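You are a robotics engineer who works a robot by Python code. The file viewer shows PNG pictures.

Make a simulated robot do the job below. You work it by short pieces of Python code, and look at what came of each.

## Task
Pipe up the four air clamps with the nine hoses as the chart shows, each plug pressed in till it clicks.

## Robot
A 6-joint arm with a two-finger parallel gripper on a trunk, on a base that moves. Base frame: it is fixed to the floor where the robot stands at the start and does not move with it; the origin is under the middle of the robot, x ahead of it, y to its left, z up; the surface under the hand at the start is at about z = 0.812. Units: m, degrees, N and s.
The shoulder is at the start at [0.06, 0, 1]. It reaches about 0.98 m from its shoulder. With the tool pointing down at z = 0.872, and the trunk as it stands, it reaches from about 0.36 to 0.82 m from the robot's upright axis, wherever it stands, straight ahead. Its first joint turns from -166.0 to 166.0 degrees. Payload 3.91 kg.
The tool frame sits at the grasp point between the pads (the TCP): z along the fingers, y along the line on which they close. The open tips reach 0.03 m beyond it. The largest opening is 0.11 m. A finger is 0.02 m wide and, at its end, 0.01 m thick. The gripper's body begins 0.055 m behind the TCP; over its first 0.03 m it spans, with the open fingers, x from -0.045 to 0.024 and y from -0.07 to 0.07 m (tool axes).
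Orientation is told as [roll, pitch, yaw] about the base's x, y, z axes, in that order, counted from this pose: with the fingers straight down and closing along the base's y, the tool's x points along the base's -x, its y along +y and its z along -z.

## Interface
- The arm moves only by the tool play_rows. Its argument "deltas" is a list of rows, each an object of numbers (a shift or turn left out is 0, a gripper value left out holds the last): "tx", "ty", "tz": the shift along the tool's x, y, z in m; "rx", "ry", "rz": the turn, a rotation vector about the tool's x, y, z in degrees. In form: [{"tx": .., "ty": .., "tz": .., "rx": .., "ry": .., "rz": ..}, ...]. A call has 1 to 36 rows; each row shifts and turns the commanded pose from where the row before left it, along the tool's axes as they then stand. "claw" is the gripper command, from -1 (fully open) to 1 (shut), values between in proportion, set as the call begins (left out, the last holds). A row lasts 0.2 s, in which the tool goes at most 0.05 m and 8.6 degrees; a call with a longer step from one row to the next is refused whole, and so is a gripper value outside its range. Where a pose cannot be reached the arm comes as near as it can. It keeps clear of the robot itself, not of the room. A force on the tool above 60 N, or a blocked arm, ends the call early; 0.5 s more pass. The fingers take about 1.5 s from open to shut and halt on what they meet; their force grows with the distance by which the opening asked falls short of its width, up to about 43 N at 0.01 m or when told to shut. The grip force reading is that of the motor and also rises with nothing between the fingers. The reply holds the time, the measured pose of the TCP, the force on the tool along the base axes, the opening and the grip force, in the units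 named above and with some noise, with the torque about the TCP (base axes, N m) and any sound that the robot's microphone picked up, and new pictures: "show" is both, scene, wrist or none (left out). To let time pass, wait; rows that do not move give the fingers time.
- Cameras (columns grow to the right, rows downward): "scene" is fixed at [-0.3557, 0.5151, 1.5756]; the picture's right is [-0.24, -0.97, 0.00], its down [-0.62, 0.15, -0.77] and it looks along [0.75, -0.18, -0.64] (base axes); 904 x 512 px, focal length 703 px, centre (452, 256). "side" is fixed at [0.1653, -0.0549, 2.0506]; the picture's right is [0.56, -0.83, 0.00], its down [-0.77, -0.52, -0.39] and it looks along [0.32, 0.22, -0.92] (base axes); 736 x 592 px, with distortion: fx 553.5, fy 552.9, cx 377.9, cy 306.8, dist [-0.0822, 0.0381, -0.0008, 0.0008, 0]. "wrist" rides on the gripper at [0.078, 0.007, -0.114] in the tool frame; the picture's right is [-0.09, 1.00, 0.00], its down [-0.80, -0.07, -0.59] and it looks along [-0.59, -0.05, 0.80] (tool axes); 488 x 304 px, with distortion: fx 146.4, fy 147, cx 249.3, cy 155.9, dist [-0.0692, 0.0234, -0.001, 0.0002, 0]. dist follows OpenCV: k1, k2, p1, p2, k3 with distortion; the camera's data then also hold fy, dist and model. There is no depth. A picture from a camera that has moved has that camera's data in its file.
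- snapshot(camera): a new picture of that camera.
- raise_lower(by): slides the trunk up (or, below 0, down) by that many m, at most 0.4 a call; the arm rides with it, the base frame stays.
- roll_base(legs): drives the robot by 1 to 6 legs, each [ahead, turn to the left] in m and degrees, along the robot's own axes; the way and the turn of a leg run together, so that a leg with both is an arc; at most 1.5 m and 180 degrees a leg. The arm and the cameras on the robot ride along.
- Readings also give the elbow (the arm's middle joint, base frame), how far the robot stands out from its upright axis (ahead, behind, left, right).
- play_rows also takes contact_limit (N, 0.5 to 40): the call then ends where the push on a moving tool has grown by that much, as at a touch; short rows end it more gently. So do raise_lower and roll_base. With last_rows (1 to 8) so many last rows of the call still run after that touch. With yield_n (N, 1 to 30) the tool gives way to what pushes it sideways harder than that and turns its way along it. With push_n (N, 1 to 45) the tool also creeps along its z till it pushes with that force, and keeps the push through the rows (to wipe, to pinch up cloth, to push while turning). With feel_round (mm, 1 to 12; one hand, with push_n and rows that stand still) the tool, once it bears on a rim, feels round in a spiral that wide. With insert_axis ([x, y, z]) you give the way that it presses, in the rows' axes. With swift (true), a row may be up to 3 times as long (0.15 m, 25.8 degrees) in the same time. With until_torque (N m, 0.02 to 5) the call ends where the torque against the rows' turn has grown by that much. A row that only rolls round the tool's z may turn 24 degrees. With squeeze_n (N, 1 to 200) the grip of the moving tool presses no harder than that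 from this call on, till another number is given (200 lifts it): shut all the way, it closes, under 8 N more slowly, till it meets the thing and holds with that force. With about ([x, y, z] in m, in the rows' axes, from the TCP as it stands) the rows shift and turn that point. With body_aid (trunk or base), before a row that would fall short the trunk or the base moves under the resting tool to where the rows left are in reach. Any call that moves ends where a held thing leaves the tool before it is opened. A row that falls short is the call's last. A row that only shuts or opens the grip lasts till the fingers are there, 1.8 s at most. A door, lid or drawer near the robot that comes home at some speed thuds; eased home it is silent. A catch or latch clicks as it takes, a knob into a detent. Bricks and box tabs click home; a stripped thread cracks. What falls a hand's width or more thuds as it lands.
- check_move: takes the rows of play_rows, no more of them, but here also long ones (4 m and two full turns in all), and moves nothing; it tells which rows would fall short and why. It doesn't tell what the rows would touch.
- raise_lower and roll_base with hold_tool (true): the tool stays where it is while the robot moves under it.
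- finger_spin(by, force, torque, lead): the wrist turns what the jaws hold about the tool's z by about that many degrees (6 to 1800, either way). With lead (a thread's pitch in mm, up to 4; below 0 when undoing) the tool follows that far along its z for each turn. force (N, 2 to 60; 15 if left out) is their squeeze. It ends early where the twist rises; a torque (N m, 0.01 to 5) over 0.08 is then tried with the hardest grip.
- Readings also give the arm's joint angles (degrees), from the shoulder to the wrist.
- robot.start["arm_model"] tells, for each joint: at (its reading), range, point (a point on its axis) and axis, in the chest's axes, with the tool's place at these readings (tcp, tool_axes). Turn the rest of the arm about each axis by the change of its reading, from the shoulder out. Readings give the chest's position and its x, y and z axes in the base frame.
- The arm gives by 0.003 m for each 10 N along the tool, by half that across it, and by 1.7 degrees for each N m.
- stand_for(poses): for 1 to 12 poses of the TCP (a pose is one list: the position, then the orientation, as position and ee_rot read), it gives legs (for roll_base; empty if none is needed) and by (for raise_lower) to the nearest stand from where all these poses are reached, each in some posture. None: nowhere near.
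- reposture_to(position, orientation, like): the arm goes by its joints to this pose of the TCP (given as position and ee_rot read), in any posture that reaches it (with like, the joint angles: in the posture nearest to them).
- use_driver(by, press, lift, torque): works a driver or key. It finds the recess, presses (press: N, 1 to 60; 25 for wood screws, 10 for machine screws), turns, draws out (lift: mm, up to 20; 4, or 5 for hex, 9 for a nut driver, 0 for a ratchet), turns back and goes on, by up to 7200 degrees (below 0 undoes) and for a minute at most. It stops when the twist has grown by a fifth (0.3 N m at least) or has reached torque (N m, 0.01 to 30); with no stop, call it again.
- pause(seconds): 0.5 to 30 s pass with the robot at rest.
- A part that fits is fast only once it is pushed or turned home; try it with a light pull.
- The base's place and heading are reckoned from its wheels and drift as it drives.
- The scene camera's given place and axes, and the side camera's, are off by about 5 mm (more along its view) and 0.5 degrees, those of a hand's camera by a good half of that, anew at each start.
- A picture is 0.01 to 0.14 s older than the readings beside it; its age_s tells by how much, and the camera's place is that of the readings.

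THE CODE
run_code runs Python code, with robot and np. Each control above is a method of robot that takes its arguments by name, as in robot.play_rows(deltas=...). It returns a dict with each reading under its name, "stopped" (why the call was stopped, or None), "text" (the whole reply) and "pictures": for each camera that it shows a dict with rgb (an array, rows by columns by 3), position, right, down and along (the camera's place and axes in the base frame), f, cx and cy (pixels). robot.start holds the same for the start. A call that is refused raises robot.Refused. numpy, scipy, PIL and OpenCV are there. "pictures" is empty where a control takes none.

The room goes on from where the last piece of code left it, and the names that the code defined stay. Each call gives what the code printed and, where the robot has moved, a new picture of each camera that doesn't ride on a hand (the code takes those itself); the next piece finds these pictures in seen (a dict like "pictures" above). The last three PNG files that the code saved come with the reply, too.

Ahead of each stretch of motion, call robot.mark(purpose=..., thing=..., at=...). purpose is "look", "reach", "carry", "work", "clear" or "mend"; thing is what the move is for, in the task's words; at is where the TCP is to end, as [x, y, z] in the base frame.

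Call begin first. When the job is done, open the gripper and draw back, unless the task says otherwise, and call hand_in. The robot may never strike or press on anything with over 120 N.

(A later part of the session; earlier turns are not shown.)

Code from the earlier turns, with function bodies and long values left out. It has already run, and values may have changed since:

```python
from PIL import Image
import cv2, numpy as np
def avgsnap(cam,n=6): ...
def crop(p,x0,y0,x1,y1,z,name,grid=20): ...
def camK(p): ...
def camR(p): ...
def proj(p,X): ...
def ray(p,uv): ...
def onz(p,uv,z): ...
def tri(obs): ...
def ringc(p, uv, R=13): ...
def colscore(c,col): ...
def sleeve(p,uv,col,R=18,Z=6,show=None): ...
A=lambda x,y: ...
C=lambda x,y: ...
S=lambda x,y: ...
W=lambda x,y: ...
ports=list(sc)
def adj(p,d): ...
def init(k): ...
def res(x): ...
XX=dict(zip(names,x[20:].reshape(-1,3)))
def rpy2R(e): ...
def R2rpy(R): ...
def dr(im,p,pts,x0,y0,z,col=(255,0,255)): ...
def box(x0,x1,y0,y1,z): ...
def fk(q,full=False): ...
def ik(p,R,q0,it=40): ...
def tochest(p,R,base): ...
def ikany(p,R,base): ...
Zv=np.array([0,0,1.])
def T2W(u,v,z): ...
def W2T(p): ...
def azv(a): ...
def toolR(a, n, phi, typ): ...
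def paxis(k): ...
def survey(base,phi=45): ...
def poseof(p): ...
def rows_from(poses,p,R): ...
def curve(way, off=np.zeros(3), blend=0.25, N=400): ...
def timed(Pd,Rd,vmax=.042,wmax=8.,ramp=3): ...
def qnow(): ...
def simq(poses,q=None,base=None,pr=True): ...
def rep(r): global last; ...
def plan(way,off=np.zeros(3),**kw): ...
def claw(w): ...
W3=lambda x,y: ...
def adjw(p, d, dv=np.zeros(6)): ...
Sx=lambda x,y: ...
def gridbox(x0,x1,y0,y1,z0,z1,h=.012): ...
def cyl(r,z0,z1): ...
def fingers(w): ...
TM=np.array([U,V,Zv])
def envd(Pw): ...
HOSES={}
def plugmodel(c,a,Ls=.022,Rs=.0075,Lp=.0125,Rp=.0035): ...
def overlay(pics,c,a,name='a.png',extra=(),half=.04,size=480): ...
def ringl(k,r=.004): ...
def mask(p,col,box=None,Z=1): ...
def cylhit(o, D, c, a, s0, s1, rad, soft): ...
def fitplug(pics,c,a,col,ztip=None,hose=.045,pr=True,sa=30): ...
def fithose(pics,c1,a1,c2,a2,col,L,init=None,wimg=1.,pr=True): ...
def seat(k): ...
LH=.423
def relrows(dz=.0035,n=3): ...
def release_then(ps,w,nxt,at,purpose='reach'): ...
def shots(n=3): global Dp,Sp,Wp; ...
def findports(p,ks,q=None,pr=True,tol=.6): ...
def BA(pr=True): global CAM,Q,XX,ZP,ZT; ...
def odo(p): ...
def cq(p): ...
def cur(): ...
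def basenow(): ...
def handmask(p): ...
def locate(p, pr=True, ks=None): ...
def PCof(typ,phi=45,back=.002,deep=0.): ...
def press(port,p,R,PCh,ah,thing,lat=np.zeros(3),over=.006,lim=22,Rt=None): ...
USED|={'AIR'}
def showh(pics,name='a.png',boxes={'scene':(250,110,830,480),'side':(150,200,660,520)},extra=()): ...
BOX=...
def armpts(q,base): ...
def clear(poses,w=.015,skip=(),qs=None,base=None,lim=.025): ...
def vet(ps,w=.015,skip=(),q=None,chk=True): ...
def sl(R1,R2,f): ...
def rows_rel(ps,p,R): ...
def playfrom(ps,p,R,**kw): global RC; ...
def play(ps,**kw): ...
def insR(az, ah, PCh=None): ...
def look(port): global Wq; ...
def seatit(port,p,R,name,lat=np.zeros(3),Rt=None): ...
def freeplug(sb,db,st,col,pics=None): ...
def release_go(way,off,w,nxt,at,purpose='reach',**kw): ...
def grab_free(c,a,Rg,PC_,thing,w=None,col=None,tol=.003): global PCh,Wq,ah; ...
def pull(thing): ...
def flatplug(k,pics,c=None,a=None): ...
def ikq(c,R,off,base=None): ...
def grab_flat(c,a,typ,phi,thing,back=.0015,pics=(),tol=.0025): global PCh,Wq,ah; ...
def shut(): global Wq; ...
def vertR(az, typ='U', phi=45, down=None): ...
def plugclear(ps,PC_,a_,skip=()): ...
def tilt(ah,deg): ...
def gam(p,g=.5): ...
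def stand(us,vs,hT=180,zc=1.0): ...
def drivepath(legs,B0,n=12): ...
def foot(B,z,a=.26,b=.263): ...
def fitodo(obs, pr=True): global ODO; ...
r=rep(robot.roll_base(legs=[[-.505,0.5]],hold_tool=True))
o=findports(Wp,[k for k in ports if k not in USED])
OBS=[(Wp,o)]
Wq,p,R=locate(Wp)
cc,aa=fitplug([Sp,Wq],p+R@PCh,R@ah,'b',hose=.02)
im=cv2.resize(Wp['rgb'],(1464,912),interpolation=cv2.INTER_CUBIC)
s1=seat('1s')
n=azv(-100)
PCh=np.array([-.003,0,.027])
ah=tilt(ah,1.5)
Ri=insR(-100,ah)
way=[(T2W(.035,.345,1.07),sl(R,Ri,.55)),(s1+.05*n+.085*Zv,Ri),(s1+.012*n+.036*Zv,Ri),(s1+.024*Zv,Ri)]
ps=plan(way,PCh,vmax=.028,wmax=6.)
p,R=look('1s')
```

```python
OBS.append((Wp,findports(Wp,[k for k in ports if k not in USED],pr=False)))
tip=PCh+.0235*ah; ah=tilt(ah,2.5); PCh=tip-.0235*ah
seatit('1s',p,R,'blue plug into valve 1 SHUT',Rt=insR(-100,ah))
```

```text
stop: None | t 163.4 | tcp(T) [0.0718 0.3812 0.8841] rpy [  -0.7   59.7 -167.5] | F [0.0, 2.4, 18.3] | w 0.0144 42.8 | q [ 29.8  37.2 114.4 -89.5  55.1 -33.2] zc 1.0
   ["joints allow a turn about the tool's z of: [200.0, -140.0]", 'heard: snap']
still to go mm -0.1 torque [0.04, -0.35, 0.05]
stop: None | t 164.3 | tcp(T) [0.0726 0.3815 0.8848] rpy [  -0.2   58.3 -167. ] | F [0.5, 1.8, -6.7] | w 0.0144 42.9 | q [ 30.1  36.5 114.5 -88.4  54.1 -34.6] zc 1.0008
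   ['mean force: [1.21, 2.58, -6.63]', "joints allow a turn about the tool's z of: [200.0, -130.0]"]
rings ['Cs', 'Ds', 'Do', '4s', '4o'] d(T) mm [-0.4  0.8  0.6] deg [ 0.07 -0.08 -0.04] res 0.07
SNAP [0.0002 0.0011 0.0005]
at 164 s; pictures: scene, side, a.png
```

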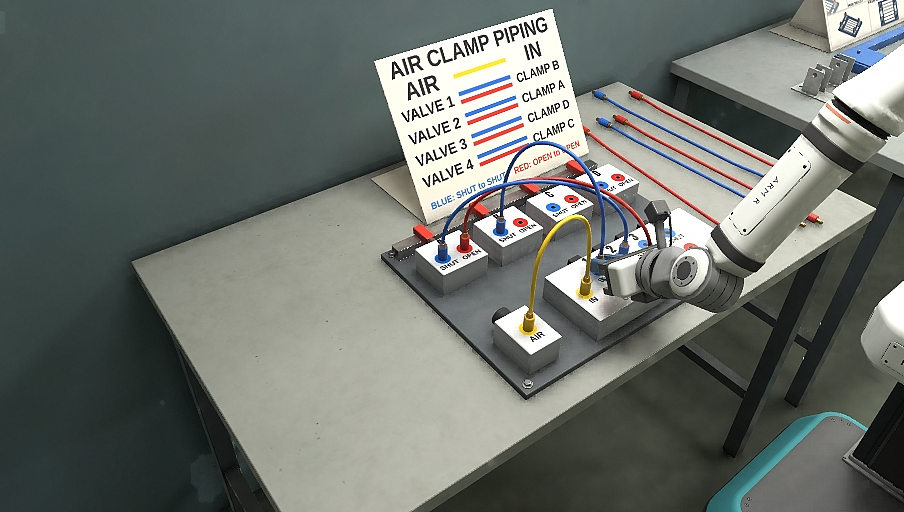

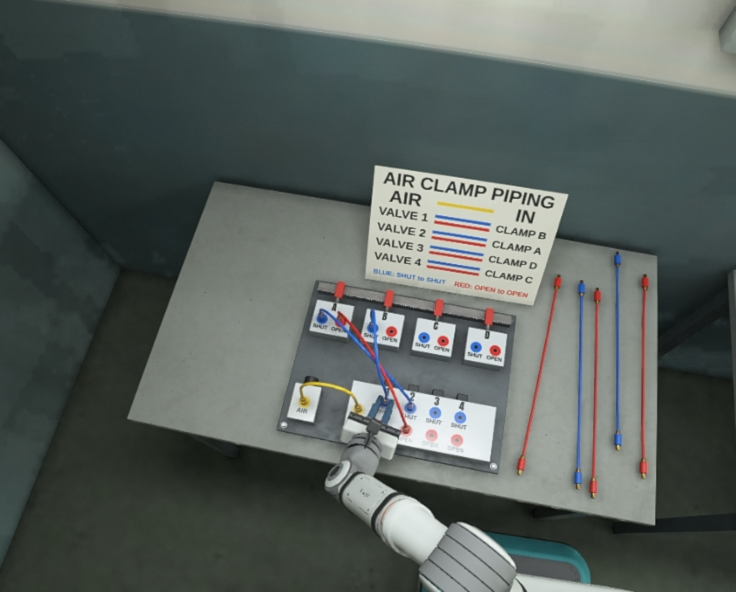

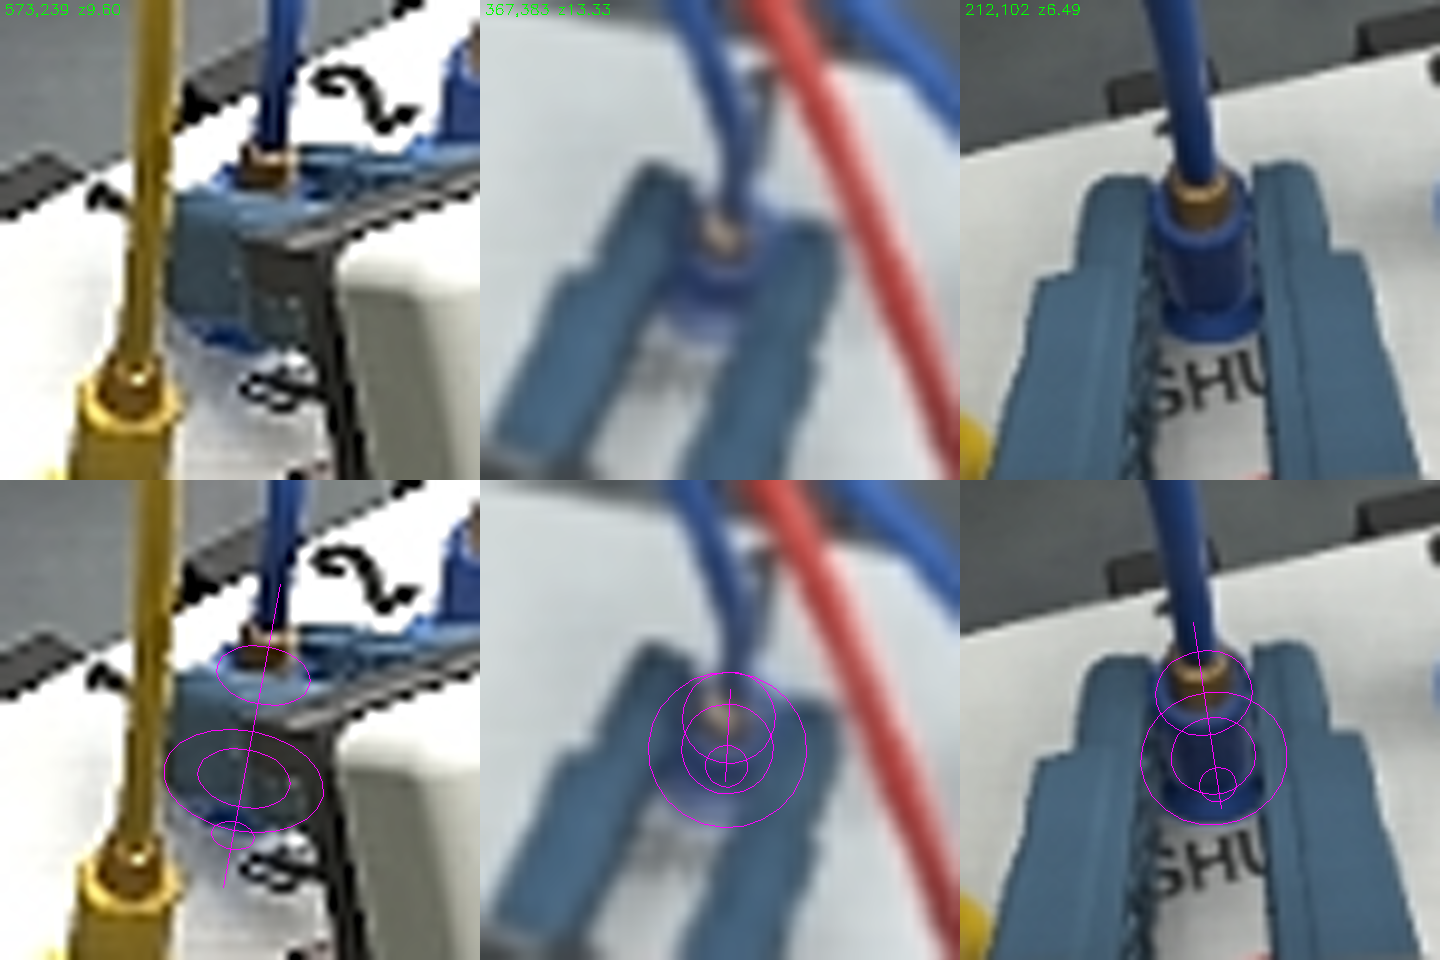

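```python
OBS.append((Wp,findports(Wp,[k for k in ports if k not in USED],pr=False))); fitodo(OBS[:2])
HOSES['b2']=fithose([Sp,Dp],seat('Bs'),-Zv,seat('1s'),-Zv,'b',LH)
print({k:W2T(v) for k,v in XX.items() if k[0]=='C' and len(k)==3})
COL='r'; c1,a1=flatplug('r2f',[Sp,Dp]); overlay([Sp,Dp],c1,a1)
for phi in(45,50):
    PC1=PCof('U',phi,.001,0)[0]; Rg=toolR(a1,Zv,phi,'U'); clear([(c1-Rg@PC1,Rg)],.03); print(ikq(c1,Rg,PC1))
showh([Sp,Dp],'b.png')
```

```text
ODO [ 0.0007 -0.0074] 1.88 res 0.8
axis T [ 0.5279 -0.0123] heading 182.32
apex [0.0363 0.4891 1.0527] len 0.423
{'Cbl': array([-0.0351,  0.7179,  0.8059]), 'Cbr': array([0.3849, 0.7242, 0.8059]), 'Ctl': array([-0.0381,  0.8655,  1.0649]), 'Ctr': array([0.3815, 0.8729, 1.0653])}
plug [0.4406 0.7946 0.8082] az 81.8 down -0.9 lowest 0.8009 cost 13.3
clear {'body': (0.0018, 'chart', 0), 'fing': (0.0003, 'table', 0)} hoses {}
(array([  88.,   55.,   77.,  -72.,    9., -100.]), 63)
clear {'body': (-0.0024, 'chart', 0), 'fing': (0.0009, 'table', 0)} hoses {}
(array([  88.,   56.,   73.,  -35.,   14., -136.]), 36)
at 164 s; pictures: a.png, b.png
```

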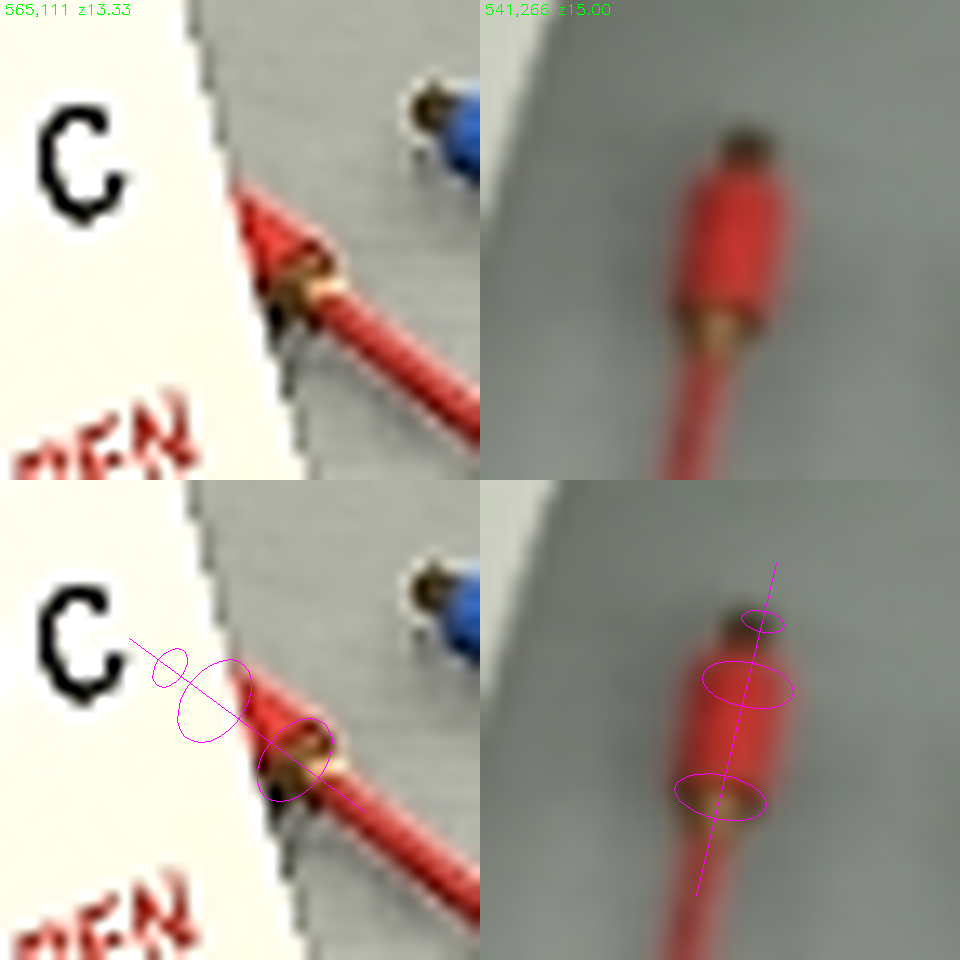

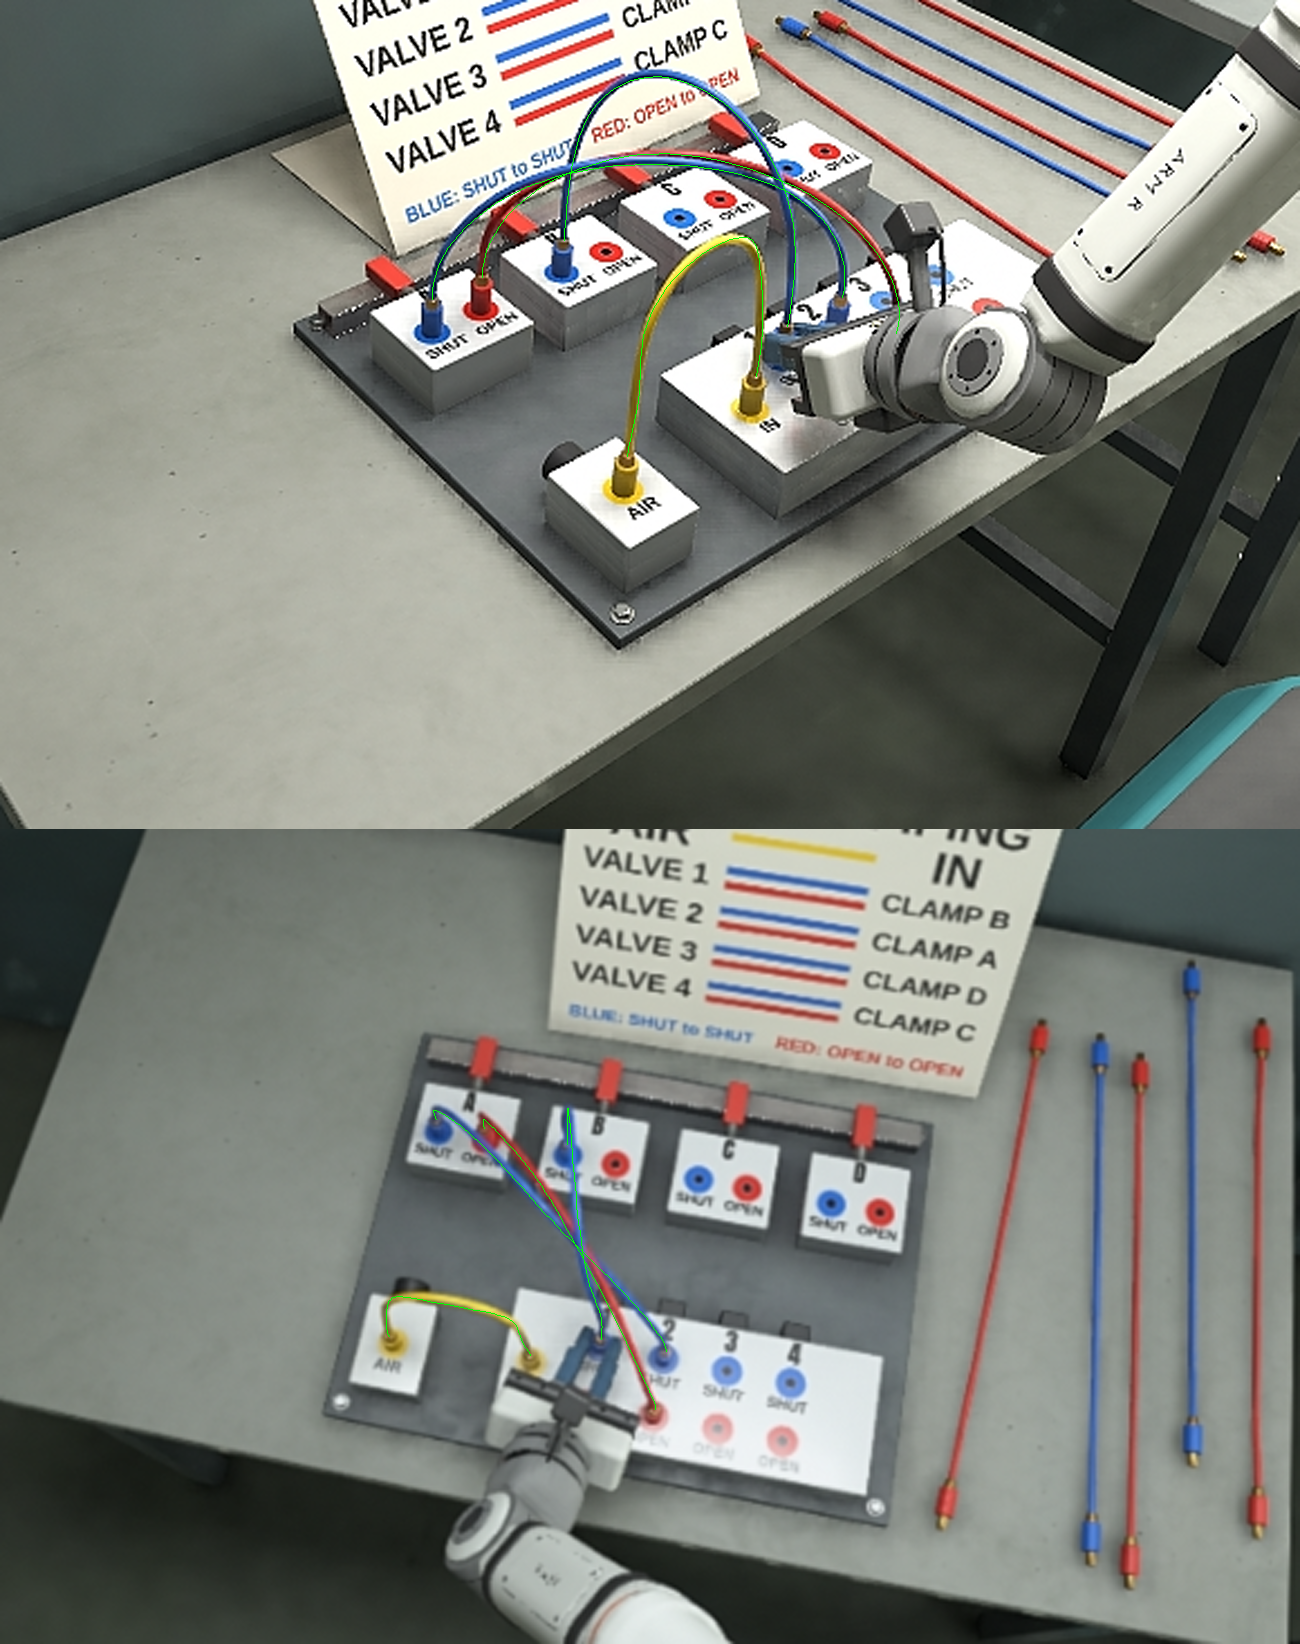

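```python
def envd(Pw):
    P=Pw@TM.T; out={}
    for k,b in BOX.items():
        lo,hi=np.array(b[0::2]),np.array(b[1::2]); d=np.maximum(lo-P,P-hi); out[k]=(np.linalg.norm(np.maximum(d,0),axis=1)+np.minimum(d.max(1),0)).min()
    o_=W2T(XX['Cbl']); e1=W2T(XX['Cbr'])-o_; e1/=np.linalg.norm(e1); e2=W2T(XX['Ctl'])-o_; e2-=e1*(e1@e2); L=np.linalg.norm(e2); e2/=L; e3=np.cross(e1,e2)
    c=(P-o_)@np.c_[e1,e2,e3]; d=np.maximum(np.array([0,0,-.05])-c,c-np.array([.42,L,0])); out['chart']=(np.linalg.norm(np.maximum(d,0),axis=1)+np.minimum(d.max(1),0)).min()
    k=min(out,key=out.get); return out[k],k
c1=T2W(.4398,.7955,.8083)
for az in(84,88):
  for phi in(40,42,45):
    PC1=PCof('U',phi,.001,0)[0]; Rg=toolR(azv(az),Zv,phi,'U'); print(az,phi,ikq(c1,Rg,PC1),end=' '); clear([(c1-Rg@PC1,Rg)],.03)
for phi in(40,42,45):
  for az in (30,40,50):
    PC1=PCof('U',phi,.001,0)[0]; Ri=toolR(-Zv,azv(az),phi,'U'); print('Bo',az,phi,ikq(seat('Bo')+.024*Zv,Ri,PC1),end=' '); clear([(seat('Bo')-Ri@PC1,Ri)],.015)
crop(Sp,600,190,740,320,9,'a.png')
```

```text
84 40 (array([  88.,   55.,   81., -125.,   10.,  -48.]), 39) clear {'body': (0.0121, 'chart', 0), 'fing': (-0.0002, 'table', 0)} hoses {}
84 42 (array([  88.,   55.,   80., -106.,    8.,  -67.]), 58) clear {'body': (0.0107, 'chart', 0), 'fing': (0.0001, 'table', 0)} hoses {}
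84 45 (array([  88.,   55.,   77.,  -69.,    8., -104.]), 63) clear {'body': (0.0085, 'chart', 0), 'fing': (0.0004, 'table', 0)} hoses {}
88 40 (array([  89.,   55.,   81., -147.,    7.,  -29.]), 17) clear {'body': (0.0159, 'chart', 0), 'fing': (-0.0002, 'table', 0)} hoses {}
88 42 (array([  89.,   55.,   80., -126.,    5.,  -50.]), 38) clear {'body': (0.0145, 'chart', 0), 'fing': (0.0001, 'table', 0)} hoses {}
88 45 (array([  89.,   55.,   78.,  -59.,    4., -118.]), 54) clear {'body': (0.0122, 'chart', 0), 'fing': (0.0004, 'table', 0)} hoses {}
Bo 30 40 (array([  69.,   58.,   54.,   41.,   77., -110.]), 38) clear {'fing': (0.0038, 'B', 0)} hoses {}
Bo 40 40 (array([  69.,   64.,   42.,   38.,   88., -113.]), 27) clear {'fing': (0.0038, 'B', 0)} hoses {}
Bo 50 40 (array([  68.,   74.,   22.,   36.,  102., -114.]), 13) clear {'fing': (0.0038, 'B', 0)} hoses {}
Bo 30 42 (array([  70.,   59.,   54.,   43.,   78., -111.]), 37) clear {'fing': (0.0036, 'B', 0)} hoses {}
Bo 40 42 (array([  69.,   65.,   41.,   40.,   89., -114.]), 26) clear {'fing': (0.0036, 'B', 0)} hoses {}
Bo 50 42 (array([  69.,   77.,   17.,   38.,  104., -113.]), 11) clear {'fing': (0.0036, 'B', 0)} hoses {}
Bo 30 45 (array([  71.,   60.,   54.,   45.,   79., -112.]), 36) clear {'fing': (0.0032, 'B', 0)} hoses {}
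Bo 40 45 (array([  70.,   66.,   40.,   42.,   90., -114.]), 25) clear {'fing': (0.0032, 'B', 0)} hoses {}
Bo 50 45 (array([  69.,   76.,   21.,   40.,  104., -114.]), -99) clear {'fing': (0.0032, 'B', 0)} hoses {}
at 164 s; pictures: a.png
```

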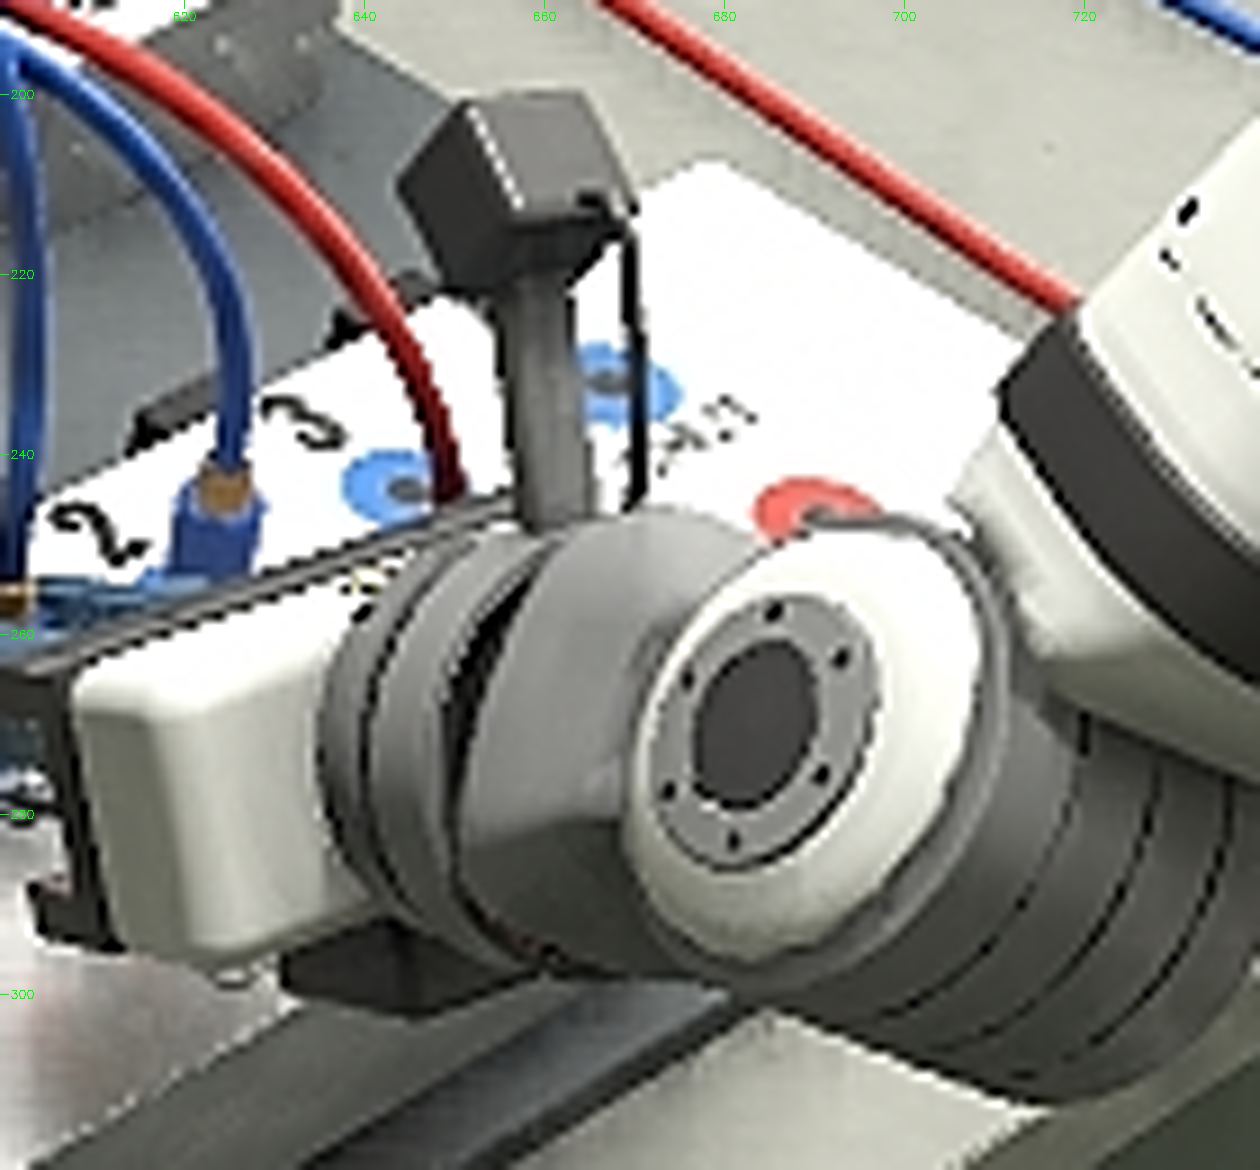

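```python
a1=azv(84.5); PC1=PCof('U',45,.001,0)[0]; Rg=toolR(a1,Zv,45,'U')
p,R=cur(); c0=p+R@PC1; n=azv(-100)
way=[(c0+.045*n+.035*Zv,R),(T2W(.125,.305,.99),sl(R,Rg,.2)),(T2W(.27,.42,1.02),sl(R,Rg,.55)),(T2W(.42,.70,.94),sl(R,Rg,.95)),(c1+.035*Zv,Rg)]
ps=plan(way,PC1); qs=vet(ps,.03); print(np.round(qs).astype(int))
```

```text
n 22 q end [  88.   52.   78.  -50.    9. -124.] min [  23.    2.   78.  -94.    8. -124.] max [ 88.  52. 133. -50.  57. -35.] step [ 7.  7.  6. 11.  6. 13.] margin 14 err 0.0
clear {'body': (0.0263, 'chart', 21), 'fing': (0.0096, 'valve', 0)} hoses {('y', 'fing'): (0.016, 0), ('b2', 'fing'): (0.012, 0), ('r1', 'fing'): (0.016, 2)}
every row is in reach
[[  29   36  115  -88   54  -35]
 [  27   33  116  -85   55  -36]
 [  25   29  119  -81   57  -39]
 [  23   22  123  -78   57  -42]
 [  23   16  126  -75   57  -46]
 [  27   10  129  -75   54  -50]
 [  33    7  132  -77   50  -54]
 [  39    4  133  -80   45  -57]
 [  47    2  133  -81   39  -62]
 [  54    3  132  -83   34  -65]
 [  60    6  130  -87   29  -66]
 [  66    9  127  -91   25  -66]
 [  70   13  123  -93   21  -67]
 [  75   17  119  -94   18  -69]
 [  78   22  113  -92   15  -74]
 [  82   26  108  -86   12  -83]
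 [  84   31  101  -74   10  -96]
 [  86   36   95  -66    9 -106]
 [  87   42   89  -63    9 -110]
 [  88   47   84  -57    8 -116]
 [  88   51   79  -52    9 -121]
 [  88   52   78  -50    9 -124]]
at 164 s; pictures: scene, side
```

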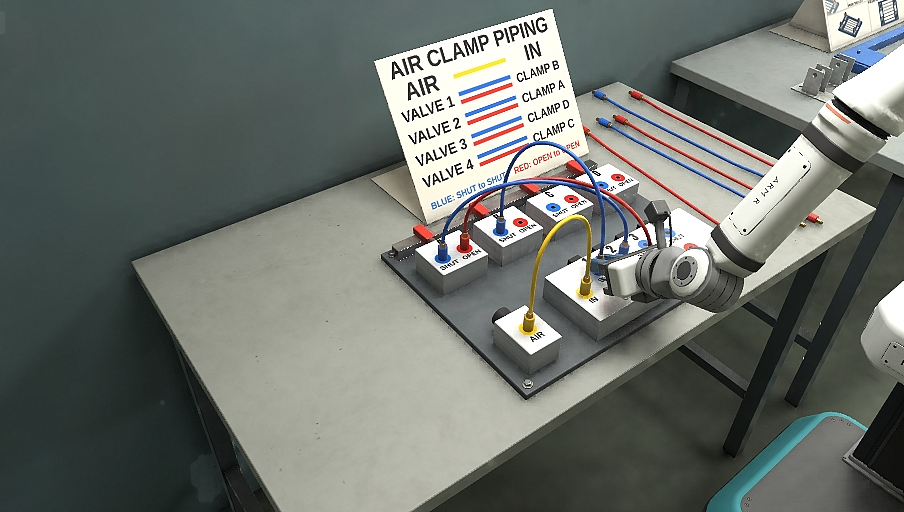

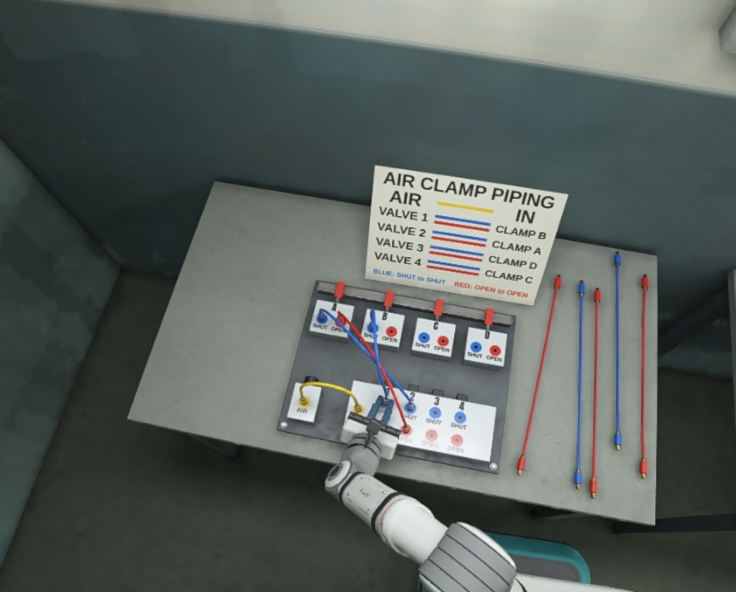

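```python
way[1]=(T2W(.115,.3,.99),sl(R,Rg,.2))
release_go(way,PC1,.03,'red hose for clamp B, first plug',c1-Rg@PC1)
shots(); Wq,p,R=locate(Wp)
c1n,a1n=fitplug([Wq],c1,a1,'r',ztip=.8008,sa=3); overlay([Dp,Wq],c1n,a1n)
im=cv2.resize(Wp['rgb'],(1464,912),interpolation=cv2.INTER_CUBIC); dr(im,Wq,np.linspace(XX['Cbr'],XX['Ctr'],30),0,0,3,(0,255,0)); dr(im,Wq,np.linspace(XX['Cbr'],XX['Cbl'],30),0,0,3,(0,255,0)); Image.fromarray(im).save('b.png')
```

```text
stop: None | t 170.4 | tcp(T) [0.4386 0.7757 0.8634] rpy [  -0.    44.8 -163. ] | F [0.0, -0.5, 0.1] | w 0.0305 0.1 | q [  88.3   52.2   77.1  -47.8    9.4 -125.6] zc 1.0002
   ["joints allow a turn about the tool's z of: [300.0, -50.0]"]
no rings
plug [0.4393 0.7938 0.8084] az 84.5 down -0.0 lowest 0.8009 cost 6.5
code6:11: RuntimeWarning: invalid value encountered in cast
  cv2.polylines(im,[uv.round().astype(np.int32)],False,col,1)
at 170 s; pictures: scene, side, a.png, b.png
```

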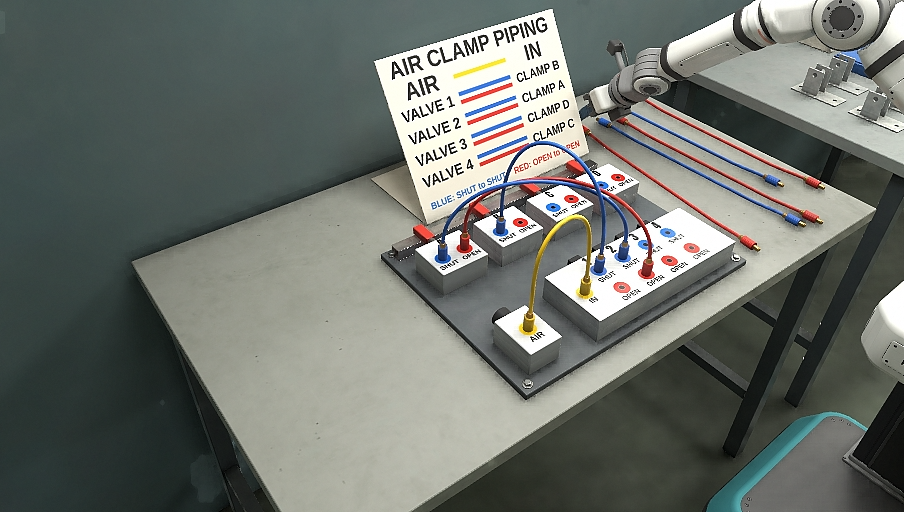

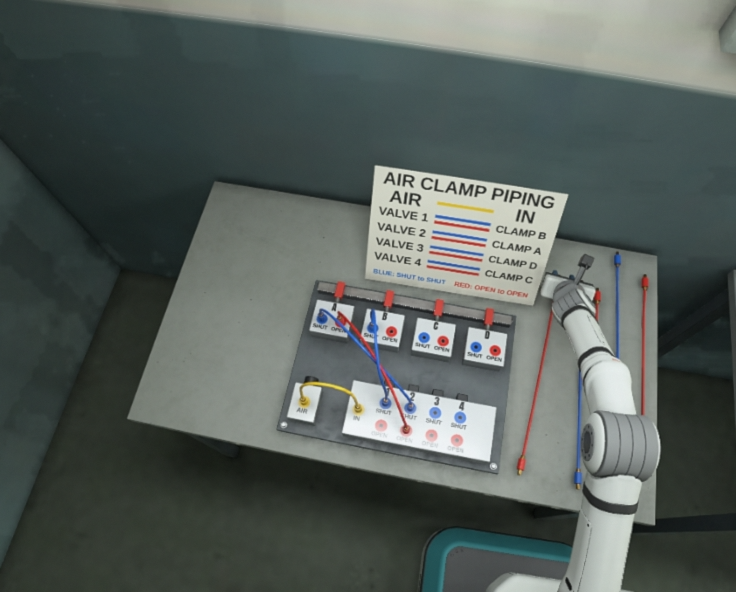

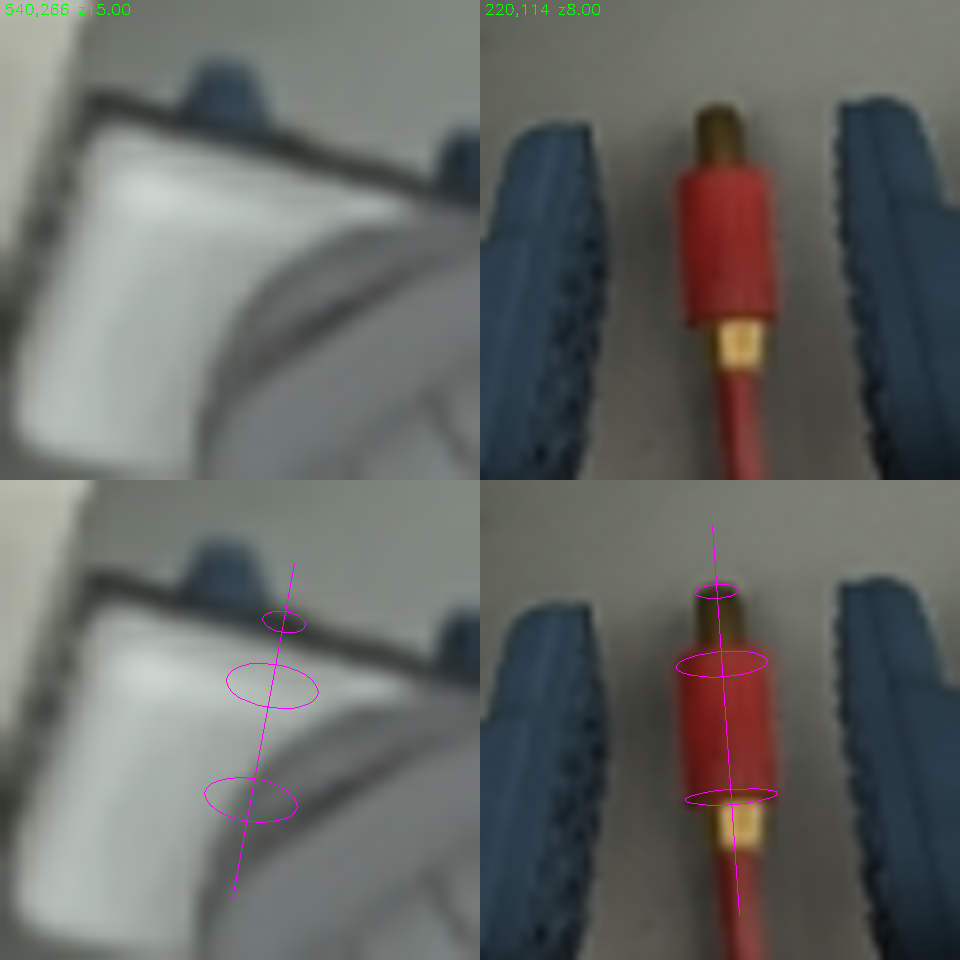

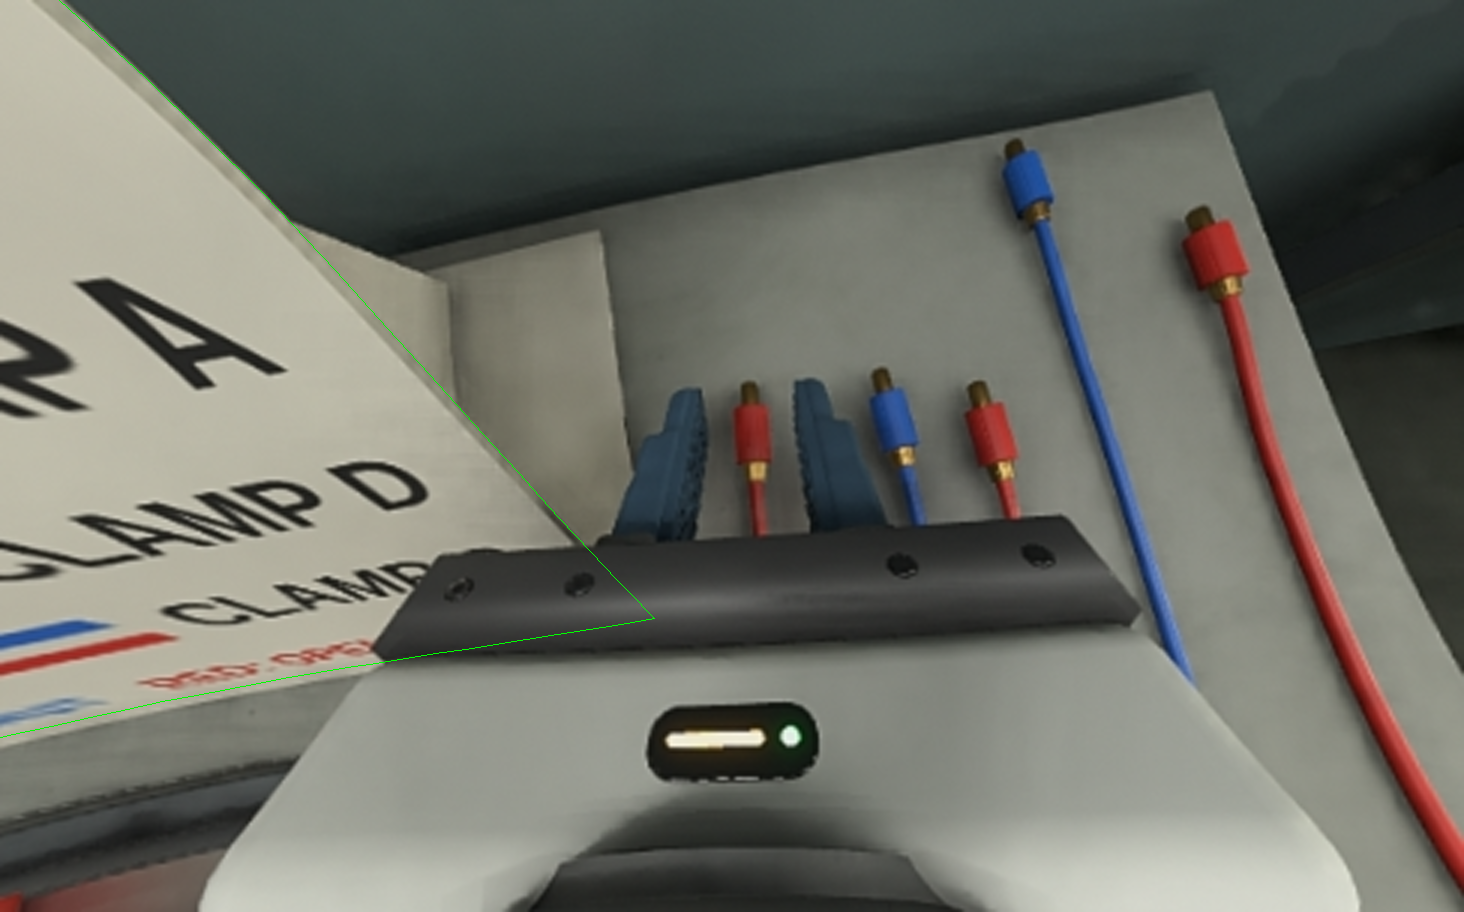

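```python
FAR={}
for k in('b3f','r3f','b4f','r4f'): FAR[k]=flatplug(k,[Wq])
c1,a1=c1n,a1n*[1,1,0]
print(grab_flat(c1,a1,'U',45,'red hose for clamp B, first plug',back=.0015)); print(PCh,ah)
```

```text
plug [0.5001 0.789  0.8084] az 91.7 down 0.1 lowest 0.8009 cost 3.0
plug [0.5395 0.7755 0.809 ] az 89.2 down 3.4 lowest 0.8008 cost 3.6
plug [0.5875 0.8901 0.8083] az 91.4 down -0.8 lowest 0.801 cost 7.5
plug [0.6587 0.8382 0.8083] az 88.6 down -0.3 lowest 0.8009 cost 5.5
stop: stopped in row 11: the force on the tool changed by as much as was asked; the commanded pose now lies on the row's line, as far along as the tool got | t 173.3 | tcp(T) [0.4342 0.7741 0.8279] rpy [   0.    44.8 -162.3] | F [0.5, 0.5, -0.3] | w 0.0305 0.1 | q [  88.2   55.2   77.5  -67.2    7.2 -106.4] zc 1.0001
   ["joints allow a turn about the tool's z of: [280.0, -70.0]", "stopped in row 11: the force on the tool changed by as much as was asked; the commanded pose now lies on the row's line, as far along as the tool got"]
no rings
tip z 0.806632507658107
plug [0.4374 0.7939 0.8084] az 84.5 down 0.2 lowest 0.8009 cost 6.6
plug off: along 0.4 out 0.9 side 1.4
stop: None | t 174.0 | tcp(T) [0.4341 0.774  0.828 ] rpy [  -0.    44.8 -162.3] | F [-0.9, 1.2, 0.3] | w 0.0143 42.4 | q [  88.2   55.2   77.5  -67.1    7.2 -106.4] zc 1.0002
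   ['mean force: [-0.05, 0.06, 0.85]', "joints allow a turn about the tool's z of: [280.0, -70.0]"]
True
[-0.0001  0.      0.0285] [0.7099 0.     0.7043]
at 174 s; pictures: scene, side, a.png, b.png
```

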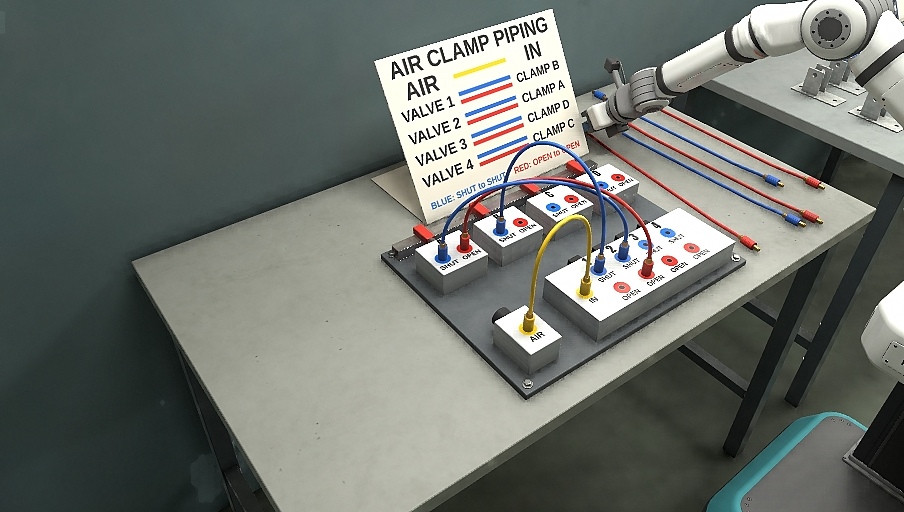

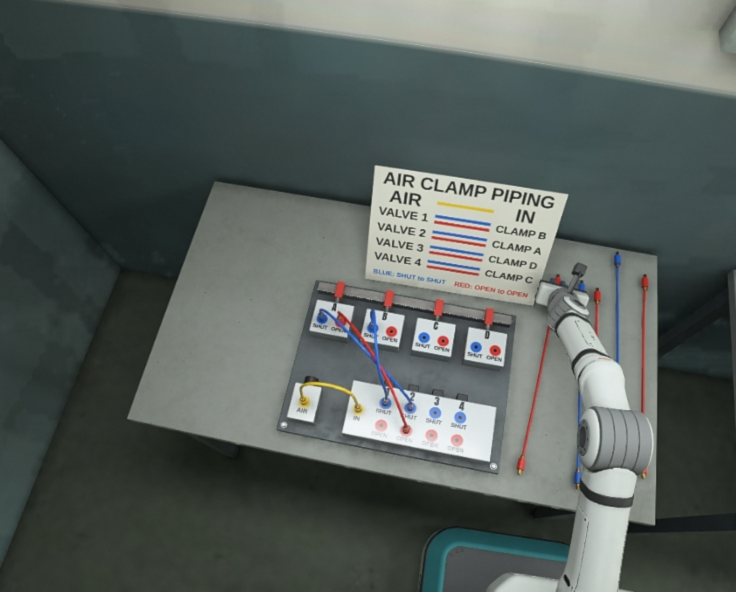

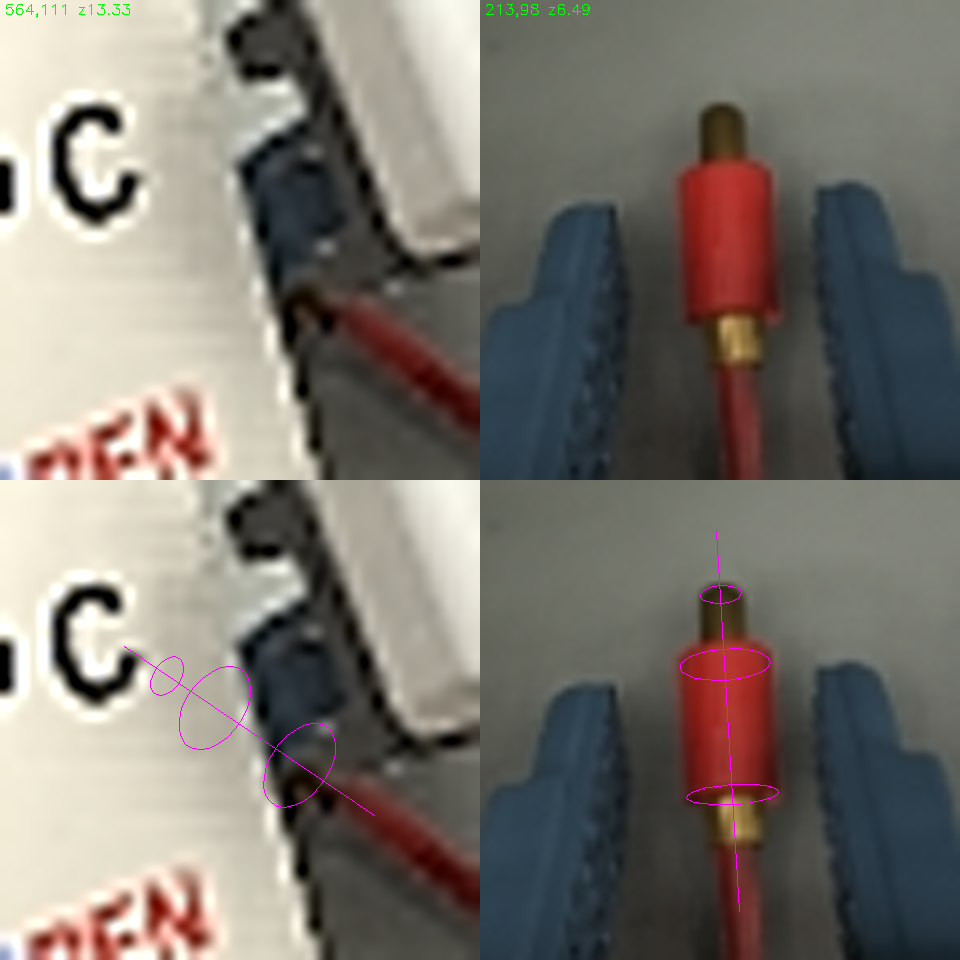

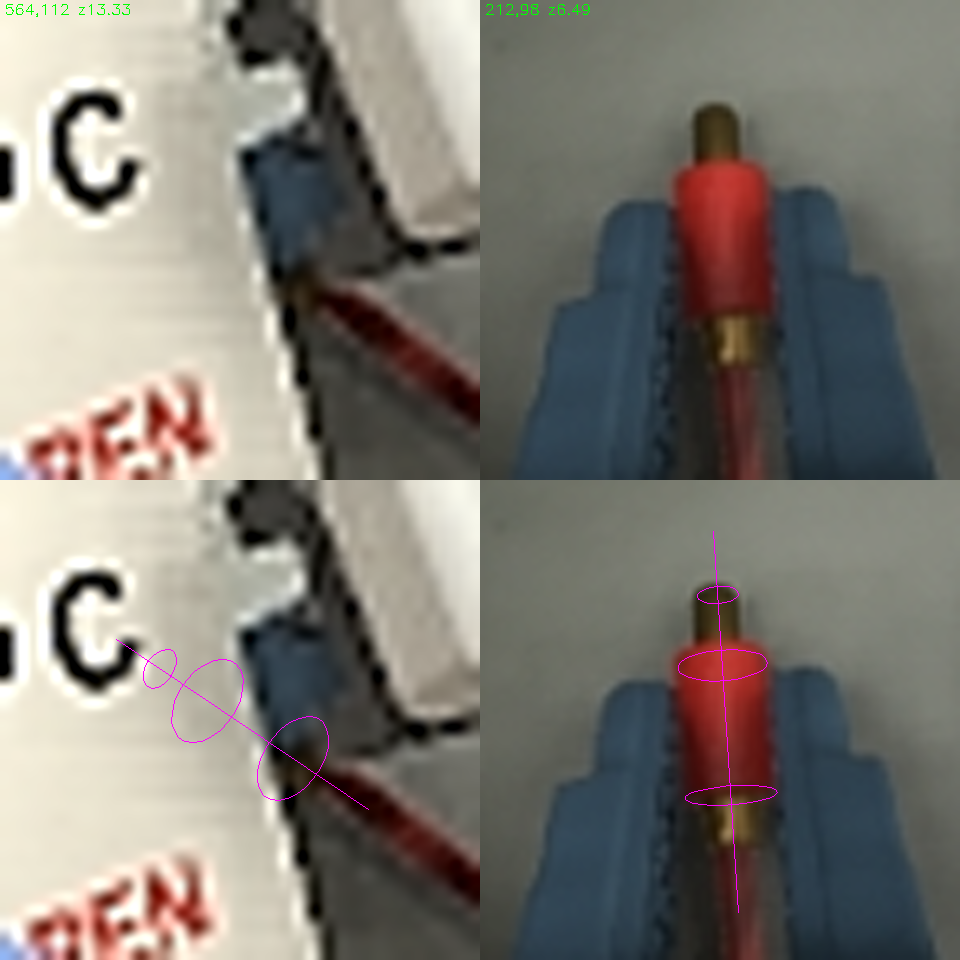

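```python
p,R=cur(); c0=p+R@PCh; Ri=insR(39,ah)
way=[(T2W(.437,.783,.89),sl(R,Ri,.08)),(T2W(.34,.735,.96),sl(R,Ri,.38)),(T2W(.18,.65,.975),sl(R,Ri,.8)),(seat('Bo')+.06*Zv+.012*azv(30),Ri),(seat('Bo')+.024*Zv,Ri)]
ps=plan(way,PCh,vmax=.03,wmax=6.5); qs=vet(ps); plugclear(ps,PCh,ah,()); print(np.round(qs).astype(int))
```

```text
n 22 q end [ 70.  95. -18.  47. 112. -92.] min [  70.   48.  -18.  -58.    8. -156.] max [ 88.  95.  77.  47. 113. -92.] step [ 1.  7. 13. 17. 10. 17.] margin -20 err 0.0037
clear {'body': (0.0132, 'chart', 0), 'fing': (0.0056, 'table', 0), 'upper': (0.009, 'valve', 21), 'fore': (0.024, 'valve', 21)} hoses {}
would fall short: row 14 (row 14: the arm is stretched; short by 0.007 m and 2.0 degrees; another posture of the arm reaches the last pose; with body_aid the robot looks for a place from which the rows are in reach)
[[  88   55   77  -58    8 -115]
 [  88   53   77  -40   10 -132]
 [  88   51   76  -25   14 -146]
 [  88   49   74  -15   21 -154]
 [  87   48   70  -10   30 -156]
 [  86   48   66   -6   40 -155]
 [  85   48   60   -3   49 -153]
 [  84   50   54    0   59 -150]
 [  83   52   48    3   68 -147]
 [  82   54   43    6   75 -144]
 [  81   57   37   10   82 -140]
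 [  80   60   31   13   89 -135]
 [  79   64   24   18   96 -130]
 [  78   71   10   23  105 -123]
 [  77   78   -2   28  112 -114]
 [  76   75    6   32  109 -112]
 [  74   81   -4   36  112 -105]
 [  73   85   -9   41  113  -99]
 [  72   89  -13   45  113  -94]
 [  71   92  -17   47  112  -92]
 [  70   94  -18   47  112  -92]
 [  70   95  -18   47  112  -92]]
at 174 s; pictures: scene, side
```

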